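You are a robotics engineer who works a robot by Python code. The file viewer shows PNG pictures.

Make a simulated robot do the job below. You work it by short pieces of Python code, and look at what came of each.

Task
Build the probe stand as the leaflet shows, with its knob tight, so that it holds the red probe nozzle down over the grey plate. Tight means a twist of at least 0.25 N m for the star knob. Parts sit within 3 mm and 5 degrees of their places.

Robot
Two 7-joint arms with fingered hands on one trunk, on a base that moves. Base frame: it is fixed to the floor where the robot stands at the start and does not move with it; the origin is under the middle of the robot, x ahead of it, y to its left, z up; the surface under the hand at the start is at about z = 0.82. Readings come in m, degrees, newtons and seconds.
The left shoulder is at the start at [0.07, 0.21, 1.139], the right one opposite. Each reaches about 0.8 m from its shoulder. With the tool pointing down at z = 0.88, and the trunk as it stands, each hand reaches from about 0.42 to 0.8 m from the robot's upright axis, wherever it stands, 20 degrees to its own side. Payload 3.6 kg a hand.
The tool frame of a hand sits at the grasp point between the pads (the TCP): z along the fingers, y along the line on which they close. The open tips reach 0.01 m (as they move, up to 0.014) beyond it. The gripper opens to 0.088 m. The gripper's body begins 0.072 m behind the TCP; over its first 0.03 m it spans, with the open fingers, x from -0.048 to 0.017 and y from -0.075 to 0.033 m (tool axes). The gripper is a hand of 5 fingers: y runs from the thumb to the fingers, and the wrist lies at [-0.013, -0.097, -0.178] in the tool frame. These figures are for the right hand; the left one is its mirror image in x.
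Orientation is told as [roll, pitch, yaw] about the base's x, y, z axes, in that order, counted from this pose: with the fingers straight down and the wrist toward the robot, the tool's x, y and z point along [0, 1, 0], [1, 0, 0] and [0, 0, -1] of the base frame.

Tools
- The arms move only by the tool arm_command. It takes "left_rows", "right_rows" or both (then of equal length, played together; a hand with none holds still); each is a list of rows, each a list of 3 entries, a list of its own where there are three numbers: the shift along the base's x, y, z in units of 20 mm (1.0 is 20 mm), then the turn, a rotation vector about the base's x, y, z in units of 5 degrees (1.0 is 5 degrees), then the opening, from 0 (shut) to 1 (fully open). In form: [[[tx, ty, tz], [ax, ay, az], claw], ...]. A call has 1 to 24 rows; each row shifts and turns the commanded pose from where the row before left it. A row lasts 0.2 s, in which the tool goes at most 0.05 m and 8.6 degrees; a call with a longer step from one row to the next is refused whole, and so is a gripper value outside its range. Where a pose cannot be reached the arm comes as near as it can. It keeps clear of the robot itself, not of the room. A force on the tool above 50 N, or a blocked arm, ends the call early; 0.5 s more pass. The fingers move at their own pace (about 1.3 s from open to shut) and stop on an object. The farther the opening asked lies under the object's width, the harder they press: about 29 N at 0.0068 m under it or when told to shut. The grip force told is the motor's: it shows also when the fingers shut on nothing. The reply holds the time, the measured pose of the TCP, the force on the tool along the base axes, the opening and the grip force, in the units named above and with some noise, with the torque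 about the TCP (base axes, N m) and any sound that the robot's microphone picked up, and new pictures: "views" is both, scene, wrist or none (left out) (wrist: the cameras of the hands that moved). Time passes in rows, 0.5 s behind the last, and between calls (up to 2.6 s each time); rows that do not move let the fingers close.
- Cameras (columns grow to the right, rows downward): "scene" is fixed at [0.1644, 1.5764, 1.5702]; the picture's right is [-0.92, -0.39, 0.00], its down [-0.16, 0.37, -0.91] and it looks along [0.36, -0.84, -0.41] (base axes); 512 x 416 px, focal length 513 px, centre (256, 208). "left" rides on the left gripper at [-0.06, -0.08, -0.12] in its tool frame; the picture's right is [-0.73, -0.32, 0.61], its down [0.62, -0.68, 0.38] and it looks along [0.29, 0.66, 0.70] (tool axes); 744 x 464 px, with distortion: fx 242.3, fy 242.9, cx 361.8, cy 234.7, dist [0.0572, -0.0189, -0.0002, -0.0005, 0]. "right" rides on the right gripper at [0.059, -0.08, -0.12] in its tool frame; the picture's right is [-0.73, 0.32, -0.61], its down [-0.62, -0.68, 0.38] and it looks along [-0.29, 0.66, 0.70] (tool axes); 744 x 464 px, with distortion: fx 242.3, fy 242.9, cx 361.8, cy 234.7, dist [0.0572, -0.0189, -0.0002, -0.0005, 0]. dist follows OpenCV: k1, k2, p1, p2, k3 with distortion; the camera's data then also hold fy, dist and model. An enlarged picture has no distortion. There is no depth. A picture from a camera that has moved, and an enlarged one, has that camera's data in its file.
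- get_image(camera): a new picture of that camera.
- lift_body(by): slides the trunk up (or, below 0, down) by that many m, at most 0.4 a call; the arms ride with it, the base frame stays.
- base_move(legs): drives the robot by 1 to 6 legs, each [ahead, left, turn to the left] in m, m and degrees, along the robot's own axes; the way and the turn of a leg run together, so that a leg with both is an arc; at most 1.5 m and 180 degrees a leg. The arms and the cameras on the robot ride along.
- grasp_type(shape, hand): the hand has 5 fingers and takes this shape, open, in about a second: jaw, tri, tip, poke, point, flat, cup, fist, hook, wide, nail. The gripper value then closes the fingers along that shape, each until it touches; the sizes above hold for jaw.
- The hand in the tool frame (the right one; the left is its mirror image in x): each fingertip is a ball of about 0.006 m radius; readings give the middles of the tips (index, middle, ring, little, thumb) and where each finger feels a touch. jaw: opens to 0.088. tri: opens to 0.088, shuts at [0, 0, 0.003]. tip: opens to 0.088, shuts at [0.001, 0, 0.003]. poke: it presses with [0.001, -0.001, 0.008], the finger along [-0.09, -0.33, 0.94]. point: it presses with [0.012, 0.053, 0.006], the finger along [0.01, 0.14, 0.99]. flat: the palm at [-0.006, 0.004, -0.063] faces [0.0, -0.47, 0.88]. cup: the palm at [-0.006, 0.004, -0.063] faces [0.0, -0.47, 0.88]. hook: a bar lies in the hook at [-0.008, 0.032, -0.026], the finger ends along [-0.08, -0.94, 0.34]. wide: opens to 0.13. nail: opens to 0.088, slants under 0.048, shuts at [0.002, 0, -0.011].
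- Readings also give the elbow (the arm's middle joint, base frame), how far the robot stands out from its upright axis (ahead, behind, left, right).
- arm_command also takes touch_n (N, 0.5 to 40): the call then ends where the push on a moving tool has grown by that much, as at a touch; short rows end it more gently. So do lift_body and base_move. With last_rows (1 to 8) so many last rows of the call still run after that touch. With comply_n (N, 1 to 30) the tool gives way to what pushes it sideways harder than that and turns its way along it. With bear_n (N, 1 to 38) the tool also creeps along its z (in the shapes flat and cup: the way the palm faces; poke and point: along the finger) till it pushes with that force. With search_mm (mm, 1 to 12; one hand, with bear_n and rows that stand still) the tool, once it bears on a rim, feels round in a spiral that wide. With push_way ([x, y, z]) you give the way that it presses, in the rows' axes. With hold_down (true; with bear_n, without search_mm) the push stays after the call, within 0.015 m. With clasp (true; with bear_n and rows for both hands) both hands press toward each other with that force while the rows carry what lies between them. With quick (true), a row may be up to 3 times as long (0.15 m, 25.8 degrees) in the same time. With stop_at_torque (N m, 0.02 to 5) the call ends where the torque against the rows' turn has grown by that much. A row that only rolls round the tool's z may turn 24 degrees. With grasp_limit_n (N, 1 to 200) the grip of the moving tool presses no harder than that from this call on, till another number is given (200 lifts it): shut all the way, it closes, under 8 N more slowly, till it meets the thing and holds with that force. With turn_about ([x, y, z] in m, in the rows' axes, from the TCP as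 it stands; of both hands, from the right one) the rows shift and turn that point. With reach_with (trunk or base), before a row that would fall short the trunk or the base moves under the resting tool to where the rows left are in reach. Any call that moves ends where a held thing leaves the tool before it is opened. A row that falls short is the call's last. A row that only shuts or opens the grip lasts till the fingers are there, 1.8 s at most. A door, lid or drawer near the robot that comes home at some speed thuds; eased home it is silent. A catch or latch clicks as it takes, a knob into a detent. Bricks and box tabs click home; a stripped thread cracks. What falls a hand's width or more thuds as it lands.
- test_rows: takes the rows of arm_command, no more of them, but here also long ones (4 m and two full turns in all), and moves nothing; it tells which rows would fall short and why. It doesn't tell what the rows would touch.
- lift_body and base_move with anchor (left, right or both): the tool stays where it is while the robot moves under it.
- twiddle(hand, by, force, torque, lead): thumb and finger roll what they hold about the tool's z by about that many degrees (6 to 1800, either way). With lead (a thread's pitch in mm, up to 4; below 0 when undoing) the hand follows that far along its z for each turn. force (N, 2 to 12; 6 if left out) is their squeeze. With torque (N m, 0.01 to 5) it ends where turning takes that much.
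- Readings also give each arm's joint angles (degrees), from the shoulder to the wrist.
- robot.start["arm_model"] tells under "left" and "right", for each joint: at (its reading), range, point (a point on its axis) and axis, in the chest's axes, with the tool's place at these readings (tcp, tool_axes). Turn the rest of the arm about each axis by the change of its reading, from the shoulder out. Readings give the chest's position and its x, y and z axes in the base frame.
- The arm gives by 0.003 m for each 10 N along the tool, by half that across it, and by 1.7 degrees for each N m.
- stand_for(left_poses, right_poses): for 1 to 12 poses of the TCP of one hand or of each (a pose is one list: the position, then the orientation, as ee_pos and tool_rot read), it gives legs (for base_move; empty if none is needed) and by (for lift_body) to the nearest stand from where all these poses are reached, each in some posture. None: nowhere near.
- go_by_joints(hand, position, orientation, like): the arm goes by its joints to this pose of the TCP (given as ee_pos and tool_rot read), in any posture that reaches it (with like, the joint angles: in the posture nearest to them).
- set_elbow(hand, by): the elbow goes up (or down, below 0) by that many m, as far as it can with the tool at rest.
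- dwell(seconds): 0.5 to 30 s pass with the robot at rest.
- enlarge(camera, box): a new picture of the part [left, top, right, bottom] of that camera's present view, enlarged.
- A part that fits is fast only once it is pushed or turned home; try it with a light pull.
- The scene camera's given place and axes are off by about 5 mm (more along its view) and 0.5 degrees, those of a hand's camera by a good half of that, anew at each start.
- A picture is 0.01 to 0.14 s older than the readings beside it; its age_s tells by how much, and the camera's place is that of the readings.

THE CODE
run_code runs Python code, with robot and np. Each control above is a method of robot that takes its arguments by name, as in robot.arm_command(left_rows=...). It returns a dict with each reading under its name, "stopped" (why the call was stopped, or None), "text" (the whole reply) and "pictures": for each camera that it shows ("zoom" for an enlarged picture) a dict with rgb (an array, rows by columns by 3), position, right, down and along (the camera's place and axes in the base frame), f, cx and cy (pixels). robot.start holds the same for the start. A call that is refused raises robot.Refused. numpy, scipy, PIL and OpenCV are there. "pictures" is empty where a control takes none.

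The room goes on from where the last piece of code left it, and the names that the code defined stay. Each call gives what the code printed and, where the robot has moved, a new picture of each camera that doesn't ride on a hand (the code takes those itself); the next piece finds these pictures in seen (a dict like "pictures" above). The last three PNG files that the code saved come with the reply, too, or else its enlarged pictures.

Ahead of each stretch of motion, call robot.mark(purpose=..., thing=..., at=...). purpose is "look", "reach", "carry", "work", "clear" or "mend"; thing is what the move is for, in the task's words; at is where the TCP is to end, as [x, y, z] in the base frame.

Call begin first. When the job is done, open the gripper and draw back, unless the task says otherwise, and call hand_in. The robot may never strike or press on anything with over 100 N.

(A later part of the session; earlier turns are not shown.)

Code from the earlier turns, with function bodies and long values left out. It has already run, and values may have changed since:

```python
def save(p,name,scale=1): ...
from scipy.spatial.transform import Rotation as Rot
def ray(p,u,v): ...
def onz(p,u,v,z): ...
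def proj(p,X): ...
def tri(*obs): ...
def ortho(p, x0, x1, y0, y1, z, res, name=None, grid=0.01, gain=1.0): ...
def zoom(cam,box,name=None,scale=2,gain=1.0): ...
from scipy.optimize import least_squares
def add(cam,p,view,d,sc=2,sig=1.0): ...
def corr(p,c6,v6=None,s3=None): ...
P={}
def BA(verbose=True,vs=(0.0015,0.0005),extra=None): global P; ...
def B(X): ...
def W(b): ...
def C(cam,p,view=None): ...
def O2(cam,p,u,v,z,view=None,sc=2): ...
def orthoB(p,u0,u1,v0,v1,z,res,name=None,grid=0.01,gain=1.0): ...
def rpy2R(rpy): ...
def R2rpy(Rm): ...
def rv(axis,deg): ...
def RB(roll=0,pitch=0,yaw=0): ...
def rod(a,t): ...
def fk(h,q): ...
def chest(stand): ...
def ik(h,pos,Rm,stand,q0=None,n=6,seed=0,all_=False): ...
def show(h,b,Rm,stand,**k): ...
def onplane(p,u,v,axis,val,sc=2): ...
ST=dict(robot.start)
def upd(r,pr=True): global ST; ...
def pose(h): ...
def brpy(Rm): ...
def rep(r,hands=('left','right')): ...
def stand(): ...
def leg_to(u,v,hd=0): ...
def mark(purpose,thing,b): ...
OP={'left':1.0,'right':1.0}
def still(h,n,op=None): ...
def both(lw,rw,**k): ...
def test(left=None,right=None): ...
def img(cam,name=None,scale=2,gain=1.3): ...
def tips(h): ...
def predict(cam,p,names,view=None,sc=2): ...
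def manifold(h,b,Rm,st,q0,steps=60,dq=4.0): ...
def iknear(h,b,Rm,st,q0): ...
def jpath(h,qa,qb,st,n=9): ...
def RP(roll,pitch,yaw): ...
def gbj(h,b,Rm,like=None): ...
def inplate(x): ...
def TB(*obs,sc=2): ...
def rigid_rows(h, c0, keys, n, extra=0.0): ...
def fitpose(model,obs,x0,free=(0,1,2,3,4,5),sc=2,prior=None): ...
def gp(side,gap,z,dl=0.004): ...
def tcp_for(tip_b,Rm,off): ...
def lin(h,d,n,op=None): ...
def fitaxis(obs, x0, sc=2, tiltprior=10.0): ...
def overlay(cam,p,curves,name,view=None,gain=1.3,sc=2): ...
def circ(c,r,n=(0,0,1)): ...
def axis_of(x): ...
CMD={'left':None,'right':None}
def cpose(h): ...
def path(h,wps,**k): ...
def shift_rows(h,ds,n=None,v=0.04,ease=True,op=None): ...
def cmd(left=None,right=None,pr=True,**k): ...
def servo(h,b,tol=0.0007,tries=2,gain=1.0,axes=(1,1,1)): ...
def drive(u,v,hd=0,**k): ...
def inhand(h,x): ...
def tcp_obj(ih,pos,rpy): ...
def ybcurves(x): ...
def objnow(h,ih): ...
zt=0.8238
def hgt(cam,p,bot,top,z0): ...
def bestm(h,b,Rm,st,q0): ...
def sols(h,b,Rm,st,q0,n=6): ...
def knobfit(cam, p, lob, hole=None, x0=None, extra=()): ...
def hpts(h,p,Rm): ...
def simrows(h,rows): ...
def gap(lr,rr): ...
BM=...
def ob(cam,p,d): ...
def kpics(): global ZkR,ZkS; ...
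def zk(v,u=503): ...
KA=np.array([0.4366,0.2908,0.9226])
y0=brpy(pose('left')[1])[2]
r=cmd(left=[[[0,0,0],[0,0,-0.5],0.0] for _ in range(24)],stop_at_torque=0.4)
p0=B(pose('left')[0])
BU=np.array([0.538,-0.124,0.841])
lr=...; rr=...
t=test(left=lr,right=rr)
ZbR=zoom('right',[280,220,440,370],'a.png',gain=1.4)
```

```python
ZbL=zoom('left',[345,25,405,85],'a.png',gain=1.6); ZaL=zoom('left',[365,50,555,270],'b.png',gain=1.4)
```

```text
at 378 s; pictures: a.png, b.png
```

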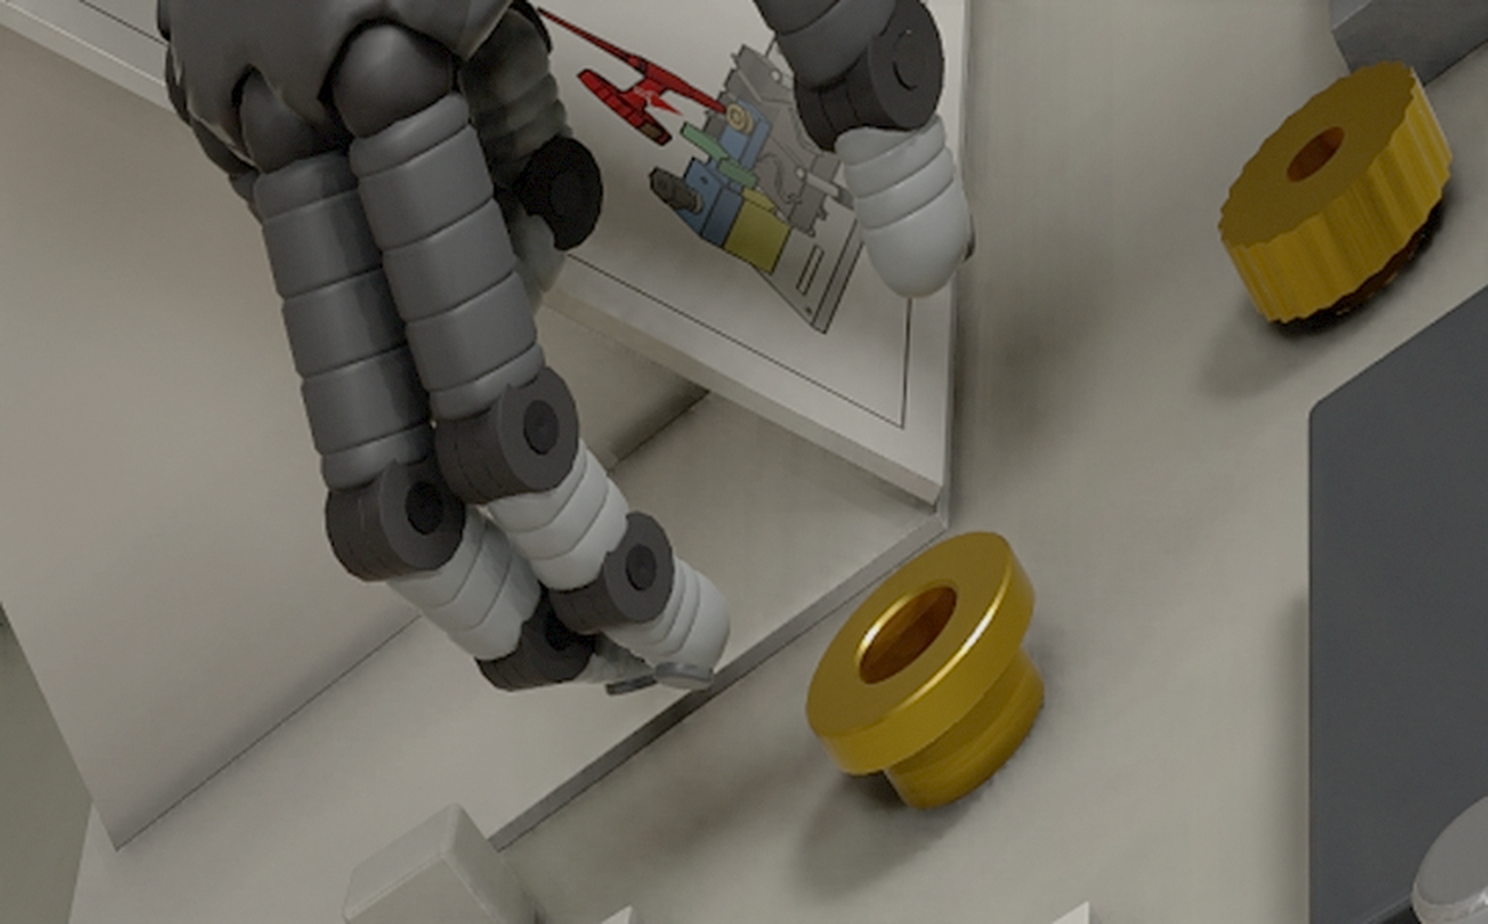

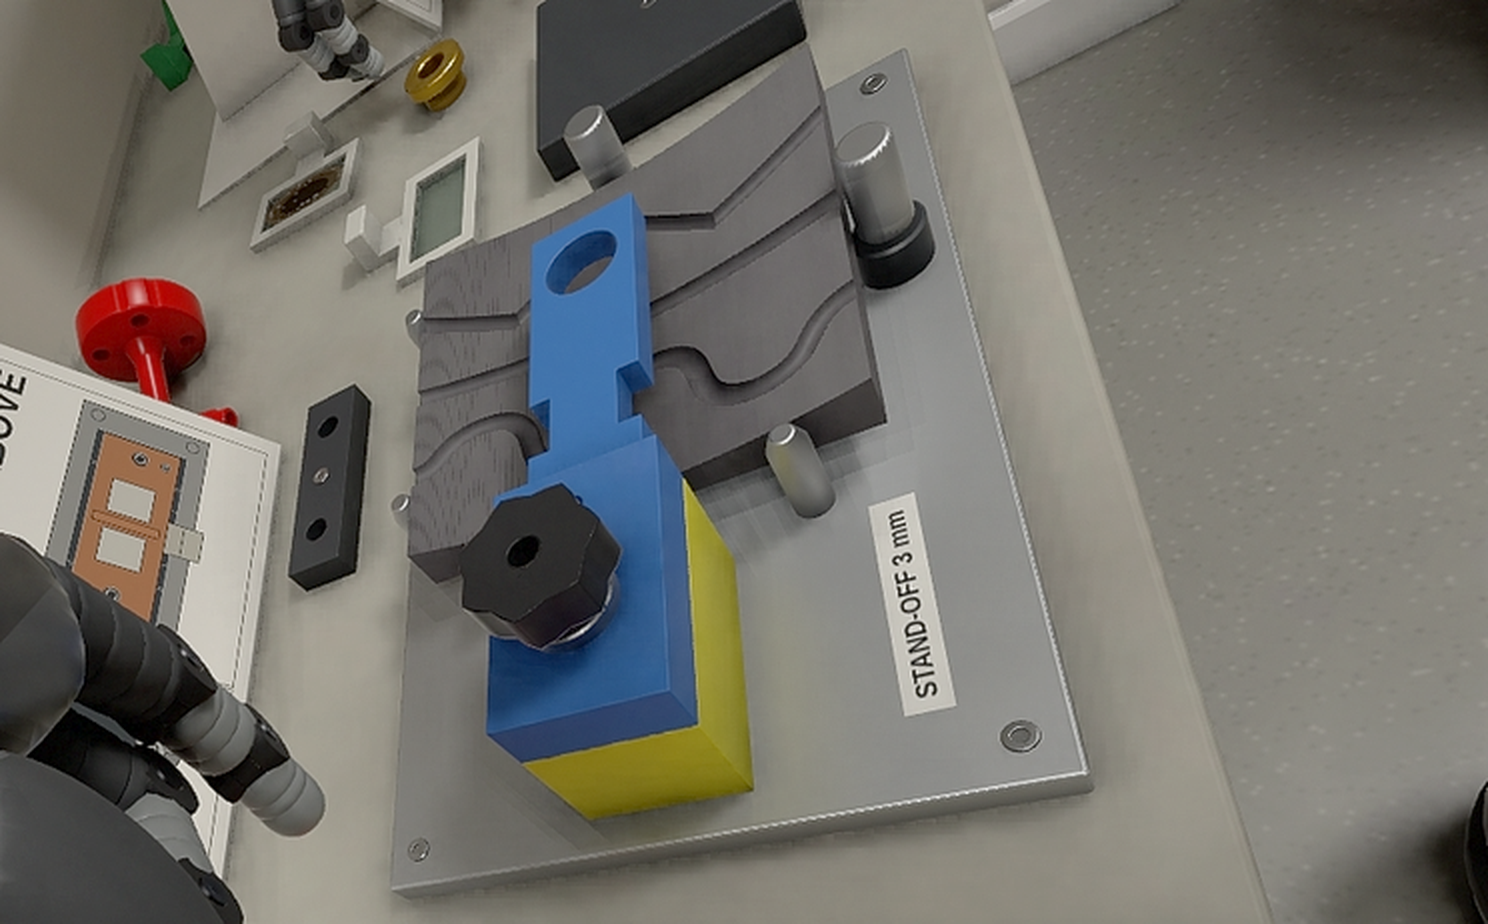

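```python
def resect(cam,p,pts,sp=0.003,sr=0.4):
    c0=C(cam,p)
    def mk(x):
        c=dict(c0); Q=Rot.from_rotvec(np.radians(x[3:])).as_matrix(); c['position']=np.array(c0['position'])+x[:3]
        for k in('right','down','along'): c[k]=Q@np.array(c0[k])
        return c
    def res(x):
        c=mk(x); out=[]
        for X,u,v in pts: o,d=ray(c,u/2,v/2); out+=list(np.cross(d,W(X)-o)/0.0004)
        return np.r_[out,x[:3]/sp,x[3:]/sr]
    s=least_squares(res,np.zeros(6),x_scale=[.001]*3+[.1]*3); print('resect',np.round(B(s.x[:3])*1000,1),np.round(s.x[3:],2),np.round(np.linalg.norm(s.fun[:-6].reshape(-1,3),axis=1)*0.4,1)); return mk(s.x)
def OC(c,u,v,z):
    o,d=ray(c,u/2,v/2); return B(o+(z-o[2])/d[2]*d)
PB={k:B(v) for k,v in P.items()}
cL=resect('left',ZaL,[(PB['screw_BL'],419,850),(PB['screw_FL'],1020,736),(PB['screw_FR'],873,84),(PB['pinLF_top'],783,433),(PB['pinBL_top'],401,501),(PB['pinBR_top'],413,318),(PB['holdscrew'],321,476)])
for k,uv,z in [('NL',(486,733),.8975),('NR',(668,690),.8975),('FR',(655,434),.8975),('tFL',(531,246),.8895),('tFR',(633,192),.8895),('bore',(581,261),.8895),('knob',(523,551),.9245),('pinR',(585,121),.881),('pinF',(864,143),.881),('blockAb',(591,820),.835),('blockDb',(753,790),.835)]: print(k,np.round(OC(cL,*uv,z),4))
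X,e=TB(('right',ZbR,566,495),('left',ZbL,907,633)); print('bush',X,e)
for z in(0.839,0.8412):
    c0=O2('right',ZbR,566,495,z); print(np.round(c0,4),[round(np.linalg.norm(O2('right',ZbR,*uv,z)-c0),4) for uv in[(686,510),(545,347),(428,490),(631,490),(560,421)]])
tp=tips('right'); print('seen tips',TB(('right',ZbR,758,140),('left',ZbL,688,630)),np.round(tp[0],4))
print(hgt('left',ZbL,(945,803),(945,803),zt))
```

```text
resect [ 0.5 -0.5 -0.1] [ 0.03  0.14 -0.19] [0.2 0.1 0.2 0.1 0.5 0.5 0. ]
NL [0.4631 0.3216 0.8975]
NR [0.4133 0.3225 0.8975]
FR [0.4123 0.242  0.8975]
tFL [0.454  0.1281 0.8895]
tFR [0.417  0.1288 0.8895]
bore [0.4358 0.1485 0.8895]
knob [0.4379 0.2892 0.9245]
pinR [0.4363 0.0637 0.881 ]
pinF [0.3518 0.1488 0.881 ]
blockAb [0.4618 0.323  0.835 ]
blockDb [0.413  0.3231 0.835 ]
bush [ 0.5399 -0.1237  0.8414] [0.4, 0.4]
[ 0.541  -0.1234  0.839 ] [np.float64(0.0169), np.float64(0.0175), np.float64(0.0174), np.float64(0.0091), np.float64(0.0086)]
[ 0.5396 -0.1237  0.8412] [np.float64(0.0166), np.float64(0.0172), np.float64(0.0171), np.float64(0.0089), np.float64(0.0085)]
seen tips (array([ 0.5526, -0.0924,  0.8728]), [0.4, 0.4]) [ 0.5517 -0.0923  0.8705]
(array([ 0.5447, -0.1134,  0.8238]), array([ 0.5447, -0.1134,  0.8238]))
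at 378 s; pictures: none, as the robot has not moved
```

```python
tgt=np.array([0.5392,-0.1237,0.8385]); d=tgt-B(pose('right')[0])
r=cmd(right=lin('right',[d[0],d[1],-0.014],3)+lin('right',[0,0,d[2]+0.014],5),touch_n=3)
print(np.round(tgt-B(pose('right')[0]),4))
ZbR=zoom('right',[280,220,440,370],'a.png',gain=1.4); ZbL=zoom('left',[355,35,415,95],'b.png',gain=1.6)
```

```text
t 380.4 stopped: None
  right [ 0.5397 -0.1256  0.8364] [ 0.4 -0.4 50.3] F [ 0.3 -1.  -0.3] T [0. 0. 0.] op 0.0491 gf 0.2 q [ 70.  57. -83.  52. 122. -55. -65.]
   right joints allow a turn about the tool's z of [30.0, -20.0]
   lag mm right [-0.2  0.6 -0.1]
[-0.0005  0.0019  0.0021]
at 380 s; pictures: scene, a.png, b.png
```

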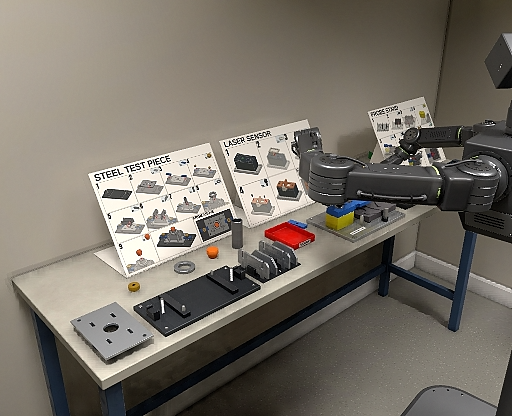

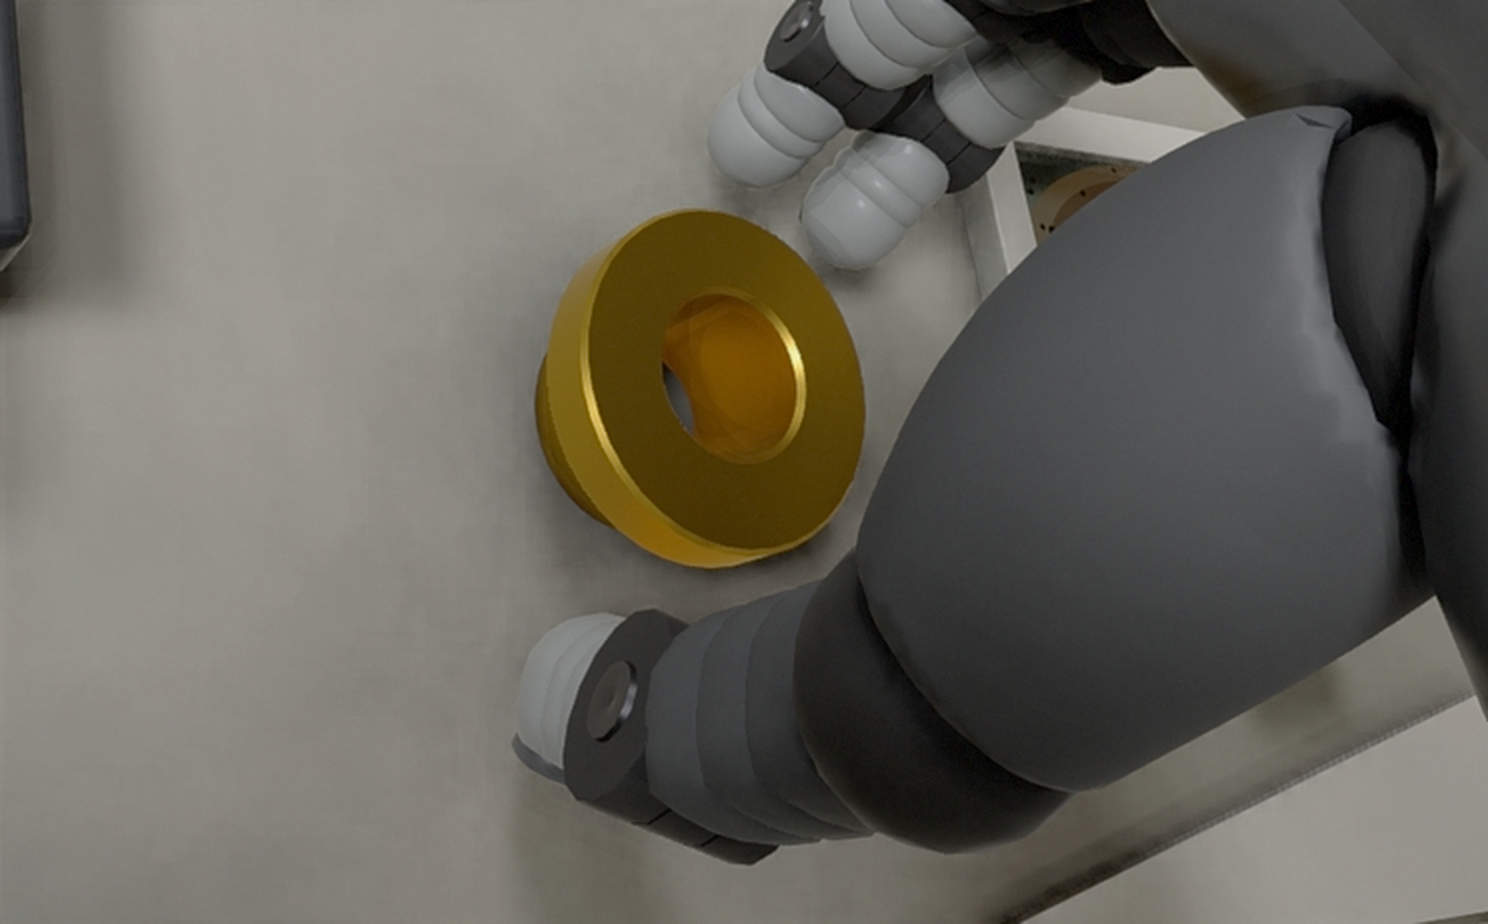

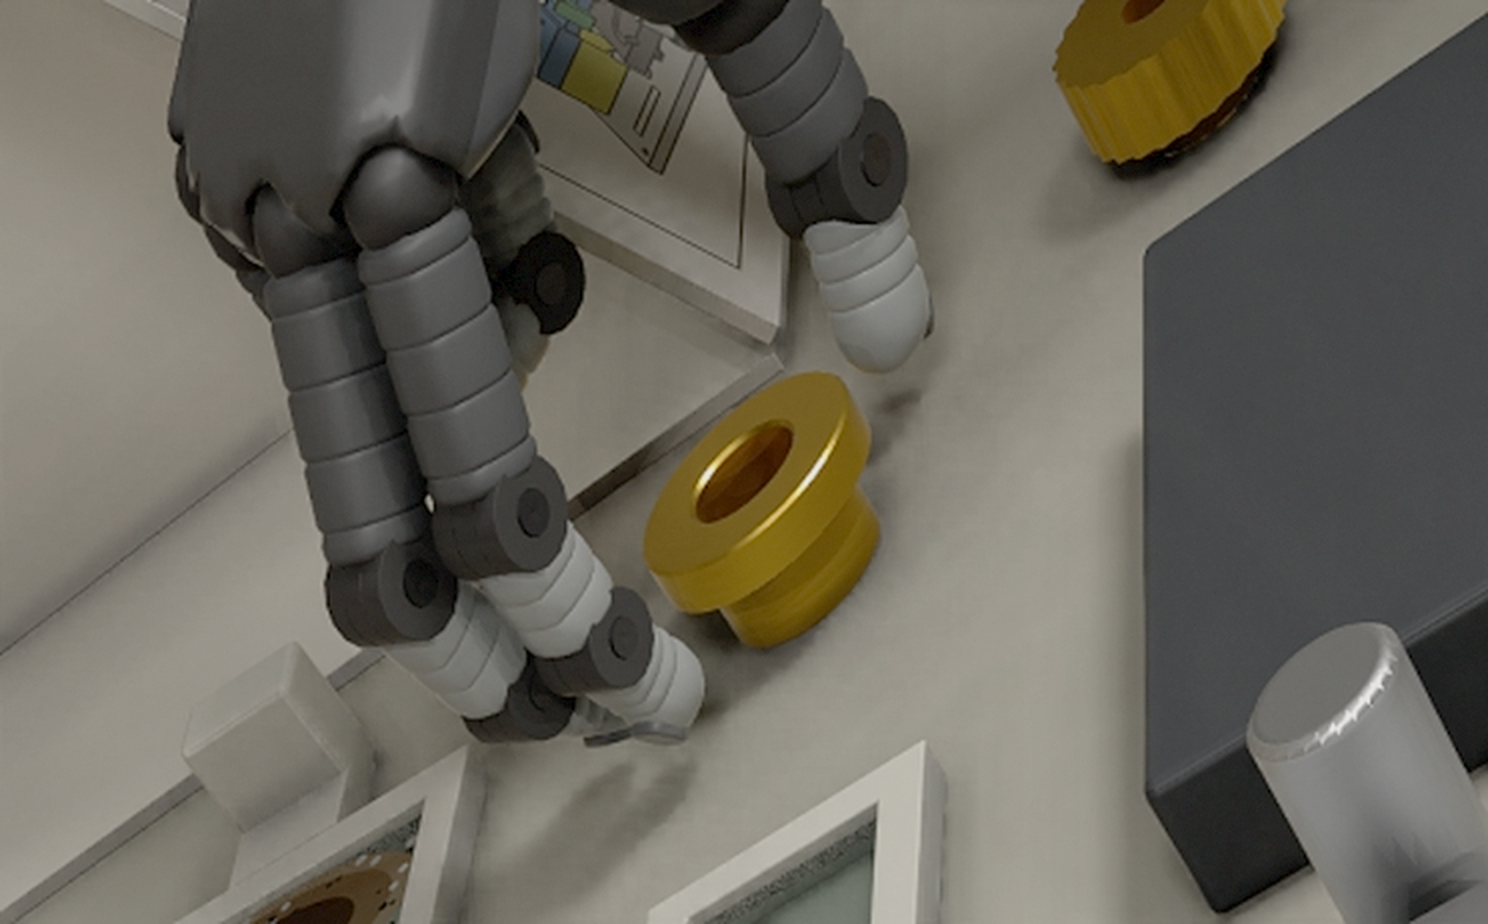

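```python
X,e=TB(('right',ZbR,734,375),('left',ZbL,743,470)); ti,e2=TB(('right',ZbR,758,140),('left',ZbL,661,686)); th,e3=TB(('right',ZbR,575,690),('left',ZbL,879,327))
print(X,e,ti,e2,th,e3); print(np.round(tips('right')[[0,1,4]],4))
print(hgt('left',ZbL,(655,575),(680,608),X[2]))
```

```text
[ 0.5396 -0.1248  0.8408] [1.3, 1.3] [ 0.5551 -0.0977  0.8353] [1.4, 1.4] [ 0.521  -0.1492  0.8345] [2.2, 2.2]
[[ 0.5541 -0.0963  0.8339]
 [ 0.5647 -0.1065  0.8332]
 [ 0.5204 -0.1494  0.8337]]
(array([ 0.5554, -0.1159,  0.8408]), array([ 0.555 , -0.116 ,  0.8349]))
at 380 s; pictures: none, as the robot has not moved
```

```python
r=cmd(right=lin('right',[0,0.0008,0.003],1,0.5)+still('right',1,0.0)+still('right',2,0.0),grasp_limit_n=10)
ZbR=zoom('right',[280,220,440,370],'a.png',gain=1.4); ZbL=zoom('left',[355,35,415,95],'b.png',gain=1.6)
```

```text
t 382.6 stopped: None
  right [ 0.5403 -0.1249  0.8383] [ 0.5 -0.4 50.4] F [ 0.1 -0.7  0.7] T [ 0.   -0.01 -0.01] op 0.0265 gf 10.0 q [ 70.  57. -83.  52. 122. -55. -65.]
   left_mean force [0.13, 0.12, -0.08]
   right_mean force [0.27, 0.16, -0.17]
   right_touch [[0.0056, 0.0159, 0.0022], [-0.0064, 0.0133, 0.0034], None, None, [0.0011, -0.0166, 0.0021]]
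   right joints allow a turn about the tool's z of [30.0, -20.0]
   lag mm right [ 0.4  0.4 -1.2]
at 383 s; pictures: scene, a.png, b.png
```

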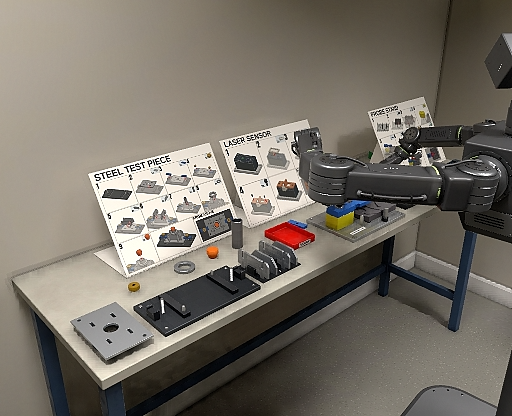

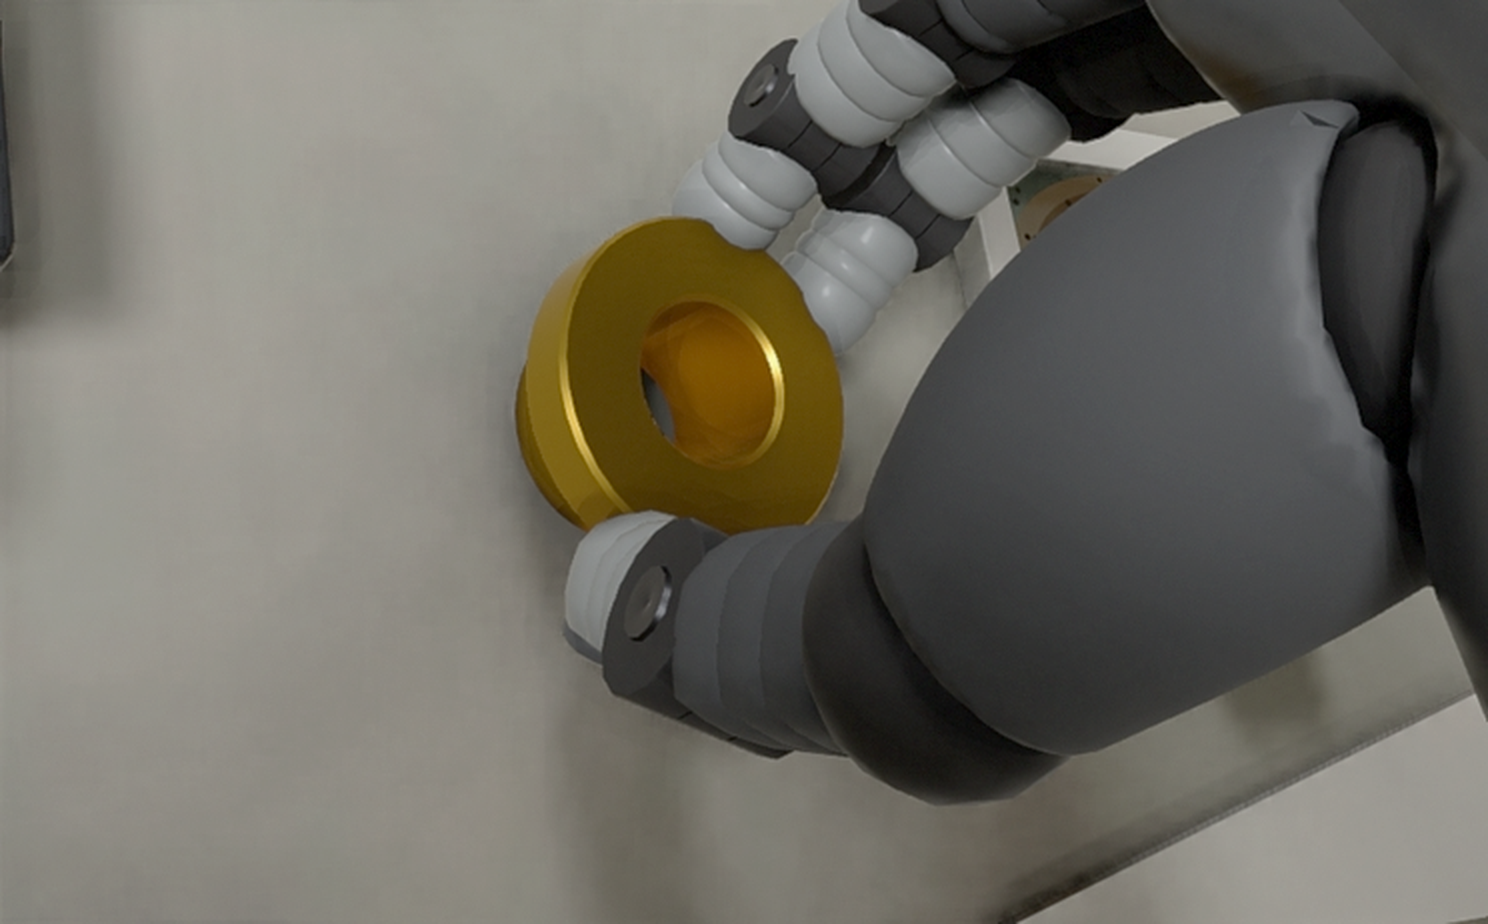

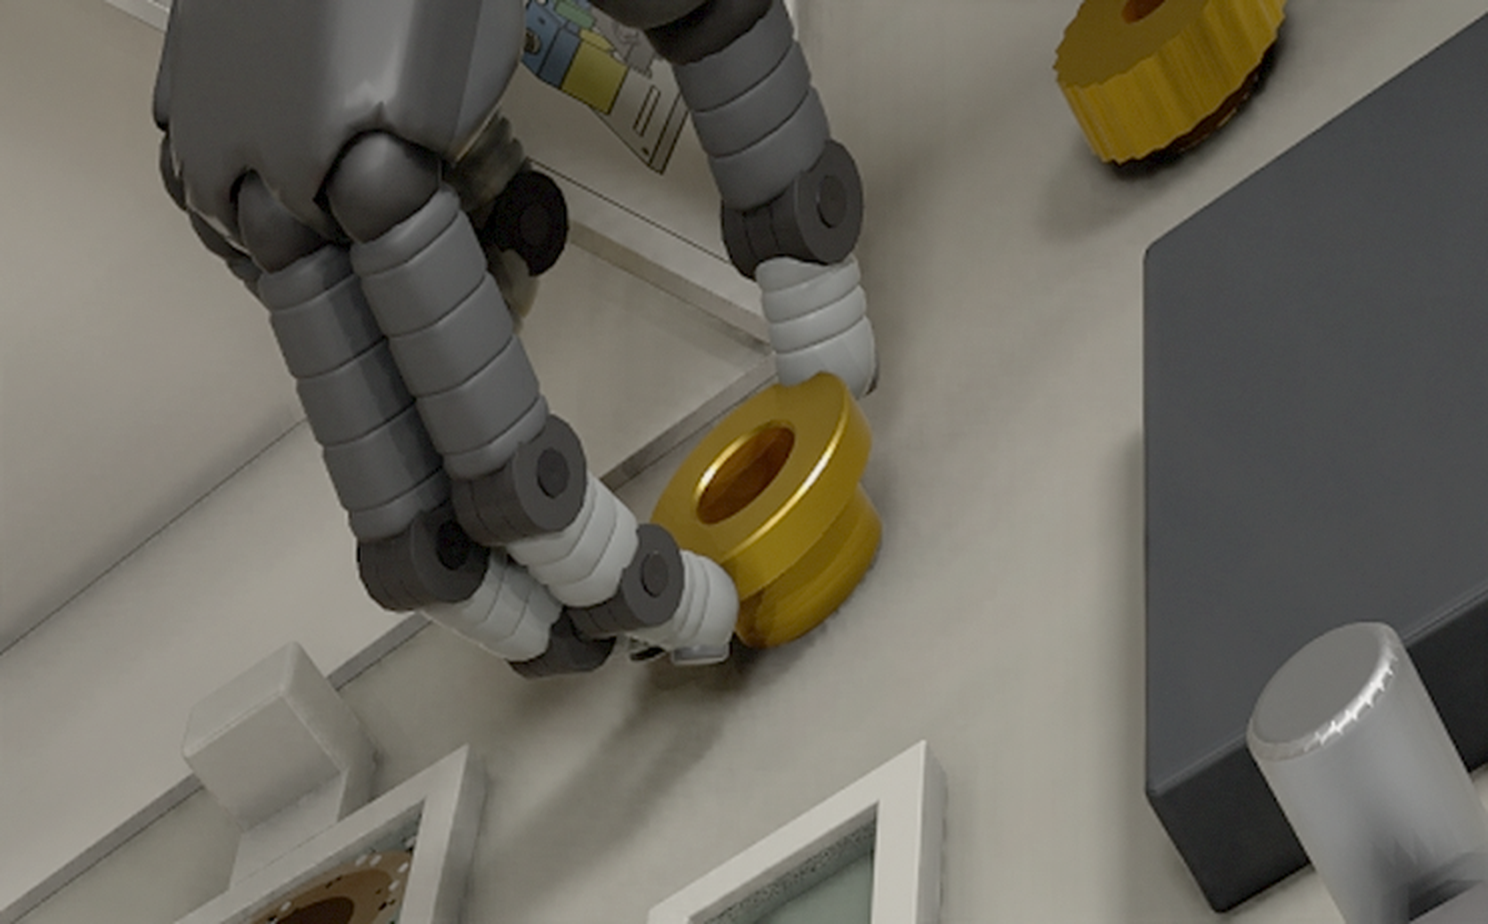

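```python
R11=img('right','c.png')
mark('carry','brass bush',[0.4355,0.151,0.893])
p0=B(cpose('right')[0])
rows=lin('right',[0,0,0.006],1)+path('right',[(p0+[-0.004,0.008,0.05],None,None),([0.48,0.03,0.935],RB(0,0,30),None),([0.439,0.135,0.927],RB(0,0,14),None),([0.4355,0.1505,0.911],RB(0,0,12),None)],start=(cpose('right')[0]+[0,0,0.006],cpose('right')[1]),v=0.032)
t=test(right=rows)
if 'every row' in t['text']: cmd(right=rows)
ZbR=zoom('right',[280,220,440,370],'a.png',gain=1.4); ZbL=zoom('left',[385,70,465,150],'b.png',gain=1.6)
```

```text
test: every row is in reach
right fingertips at the last pose, as now bent (base frame): [[0.479, -0.038, 0.908], [0.475, -0.052, 0.908], [0.449, -0.061, 0.962], [0.446, -0.069, 0.967], [0.439, -0.037, 0.909]]
t 386.7 stopped: None
  right [0.4351 0.1524 0.9137] [ 0.2 -0.1 12. ] F [-0.2 -0.4 -0.2] T [ 0.01  0.01 -0.03] op 0.0265 gf 9.8 q [ 85.  51. -93. 119.  48. -70.  71.]
   right_touch [[0.006, 0.0161, 0.0029], [-0.0061, 0.0138, 0.0027], None, None, [0.0012, -0.0177, 0.0013]]
   right joints allow a turn about the tool's z of [100.0, -130.0]
   lag mm right [-0.4  1.9  2.7]
at 387 s; pictures: scene, c.png, a.png, b.png
```

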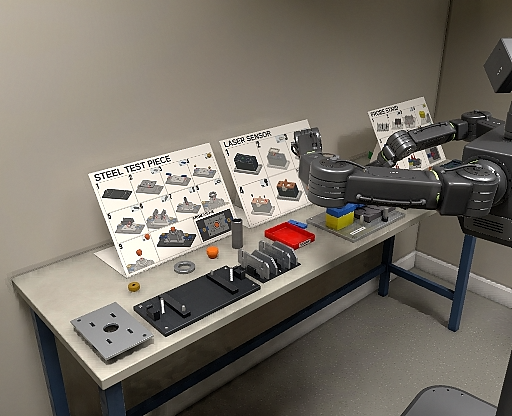

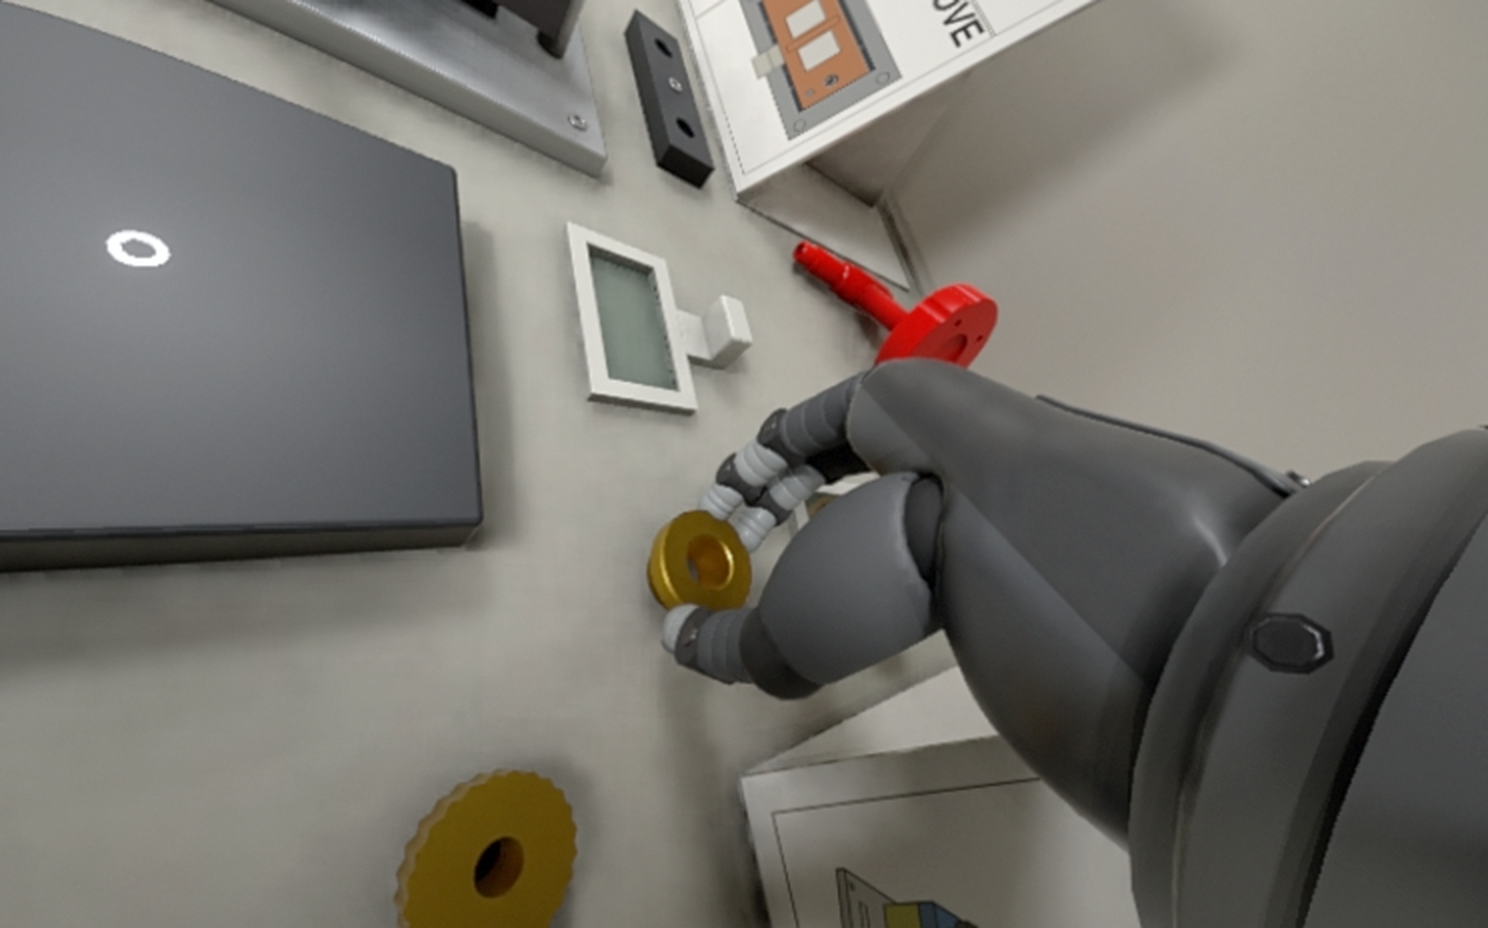

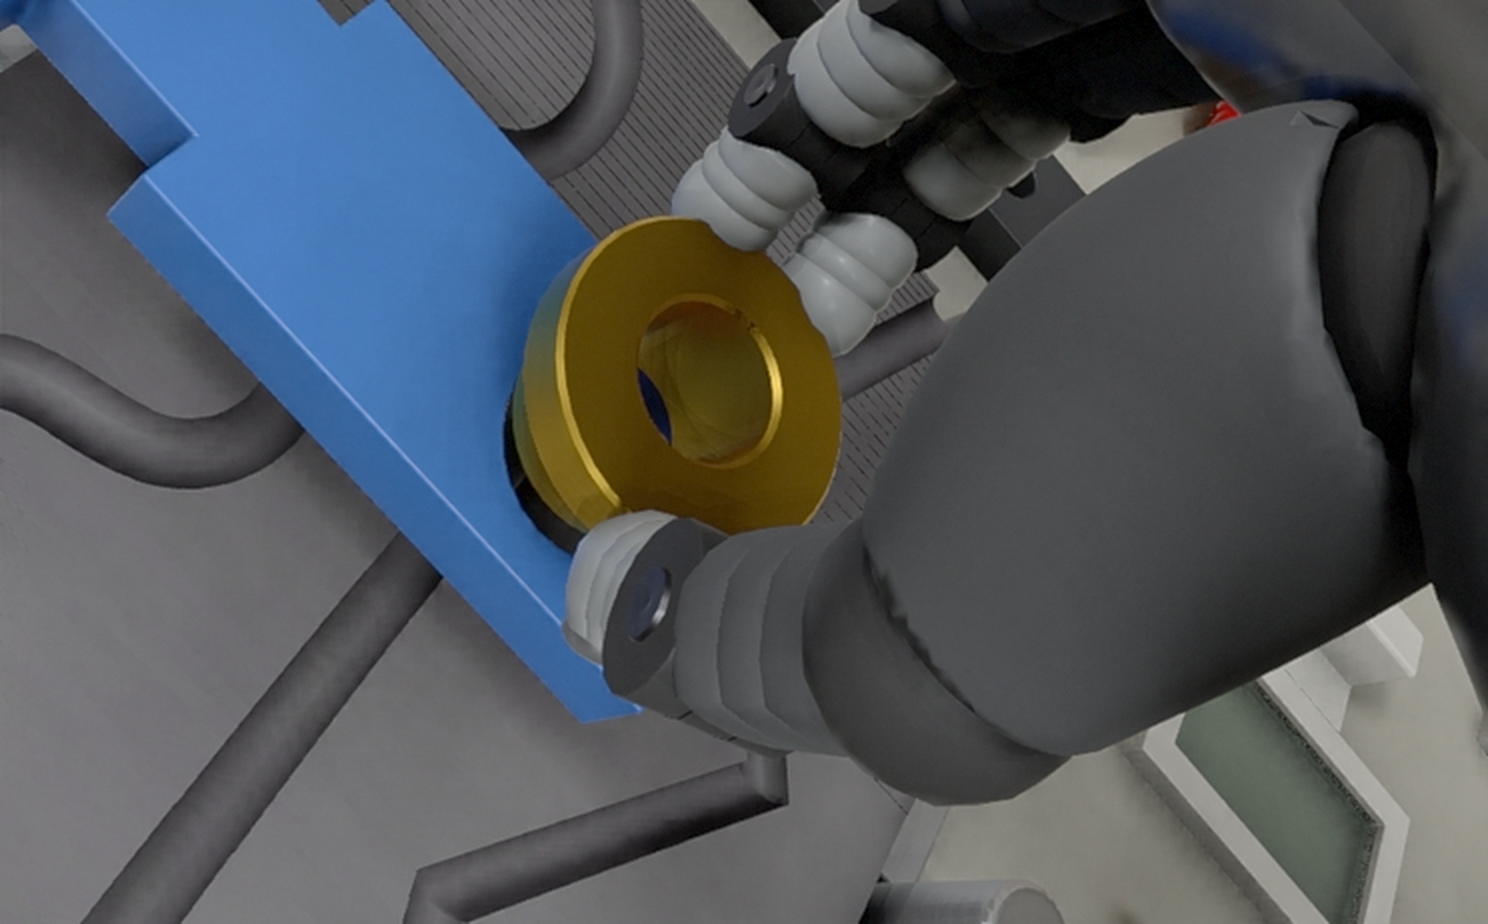

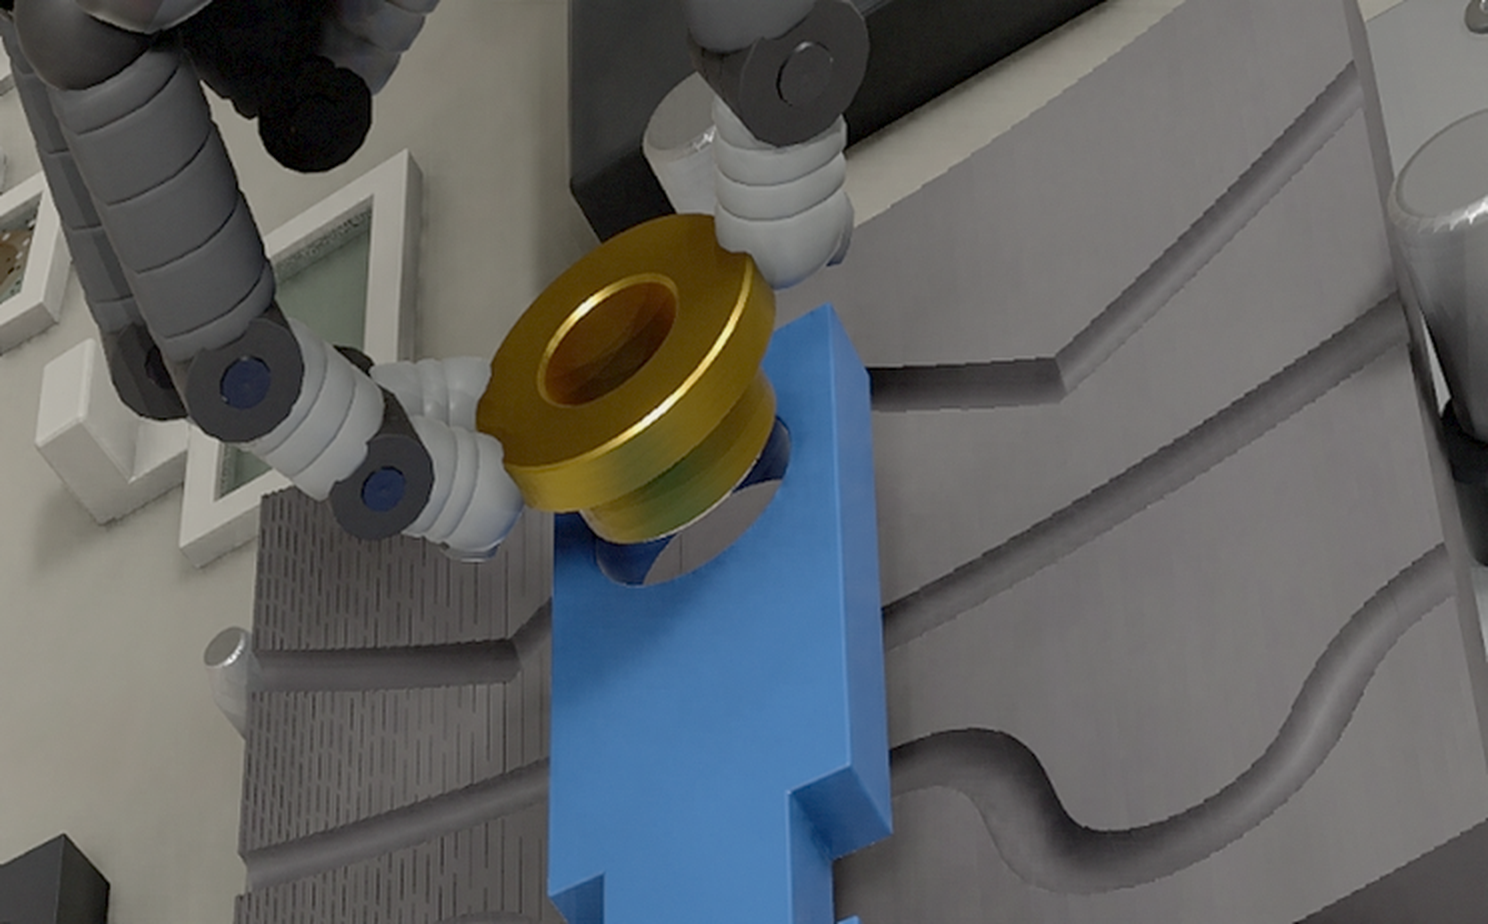

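```python
aR=ob('right',ZbR,dict(nRo=(146,175),nRi=(195,135),nRob=(107,215),nLi=(342,26),tFR=(640,712),tFRb=(582,722)))
aL=ob('left',ZbL,dict(nRo=(850,765),nRi=(789,793),nRob=(891,833),nLo=(549,893),nLi=(603,874),tFR=(830,304)))
xa,e=fitpose(BM,aR+aL,[0.437,0.292,0.878,0,0,-90.7],free=(0,1,2,5)); Ra=Rot.from_euler('xyz',xa[3:],degrees=True).as_matrix(); bore=xa[:3]+Ra@BM['bore']; print(np.round(xa,4),e,np.round(bore,4))
X,e=TB(('right',ZbR,710,381),('left',ZbL,607,340)); print(X,e,np.round(X-bore,4))
obs=[(('right',None),ZbR,'rim',0,0.0167,[(840,410),(828,345),(815,510),(660,217),(600,243),(560,340),(572,430),(615,503)]),(('right',None),ZbR,'ctr',0,0,[(710,381)]),
(('left',None),ZbL,'rim',0,0.0167,[(478,410),(520,320),(600,245),(690,215),(750,275),(720,345),(640,425),(540,467)]),(('left',None),ZbL,'ctr',0,0,[(607,340)])]
xb,e=fitaxis(obs,[*X,0,0],tiltprior=50); print(np.round(xb,4),e)
n=Rot.from_euler('xy',xb[3:5],degrees=True).apply([0,0,1]); bot=xb[:3]-0.0175*n; print('bottom-bore',np.round(bot-bore,4))
overlay('left',ZbL,[(circ(bore,0.0123),(255,0,0)),(circ(bot,0.0118,n),(0,255,0)),(circ(xb[:3],0.0167,n),(0,255,0))],'b.png',gain=1.6)
```

```text
[  0.4383   0.2908   0.878    0.       0.     -90.8076] [0.5 0.8 0.8 0.7 1.  1.  0.5 0.5 0.5 0.4 0.7 0.9] [0.4363 0.1503 0.8895]
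[0.4346 0.1527 0.9147] [0.6, 0.6] [-0.0017  0.0024  0.0252]
[ 0.4341  0.1534  0.9153 -0.5205 -0.3384] 0.37
bottom-bore [-0.0021  0.0029  0.0083]
at 387 s; pictures: b.png
```

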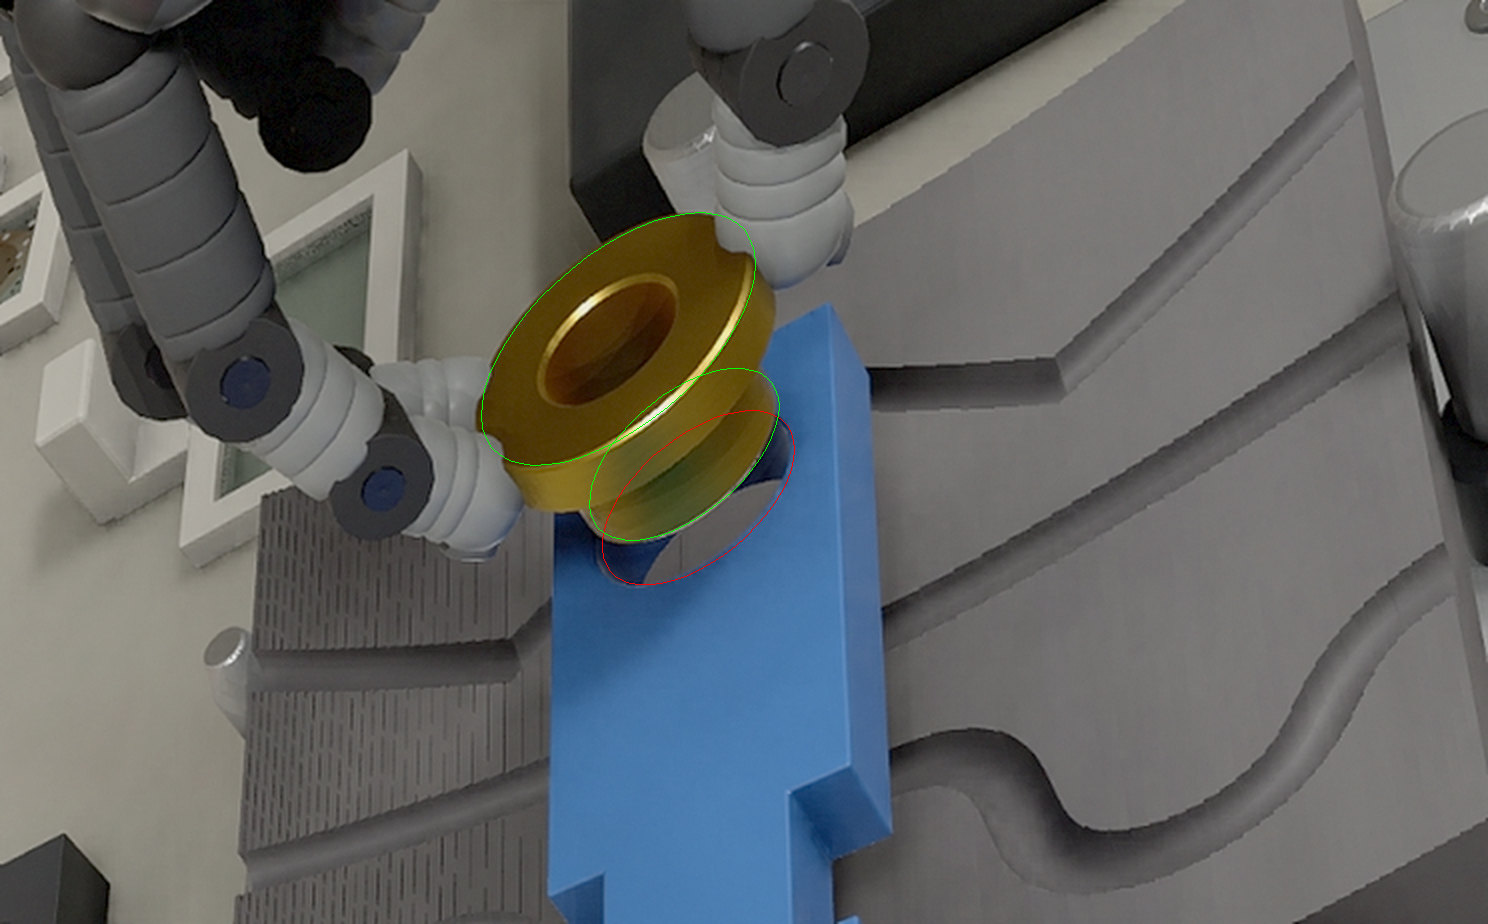

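```python
pB=B(pose('right')[0]); want=pB+[0.0019,-0.0026,0]
cmd(right=lin('right',[0.0017,-0.0016,-0.003],2),pr=False); e=want-B(pose('right')[0]); print(np.round(e,4))
c=[e[0] if abs(e[0])>0.0005 else 0,e[1] if abs(e[1])>0.0005 else 0]
r=cmd(right=lin('right',[0.7*c[0],0.7*c[1],-0.0005],1)+lin('right',[0,0,-0.018],8),touch_n=3); print(np.round(want-B(pose('right')[0]),4))
ZbR=zoom('right',[280,220,440,370],'a.png',gain=1.4); ZbL=zoom('left',[385,70,465,150],'b.png',gain=1.6)
```

```text
[0.0002 0.0009 0.0046]
t 389.6 stopped: stopped in row 8 (right hand): the force on the tool changed by as much as was asked; the commanded pose now lies on the row's line, as far along as the tool got
  right [0.4364 0.1504 0.8977] [ 0.2 -0.1 12. ] F [ 0.4 -0.7 -0.1] T [ 0.01  0.02 -0.01] op 0.0265 gf 10.6 q [ 83.  50. -94. 118.  46. -68.  71.]
   right_touch [[0.0071, 0.0158, 0.0027], [-0.0058, 0.0145, 0.0037], None, None, [0.0013, -0.0169, 0.0021]]
   right joints allow a turn about the tool's z of [110.0, -130.0]
[ 0.0006 -0.0007  0.016 ]
at 390 s; pictures: scene, a.png, b.png
```

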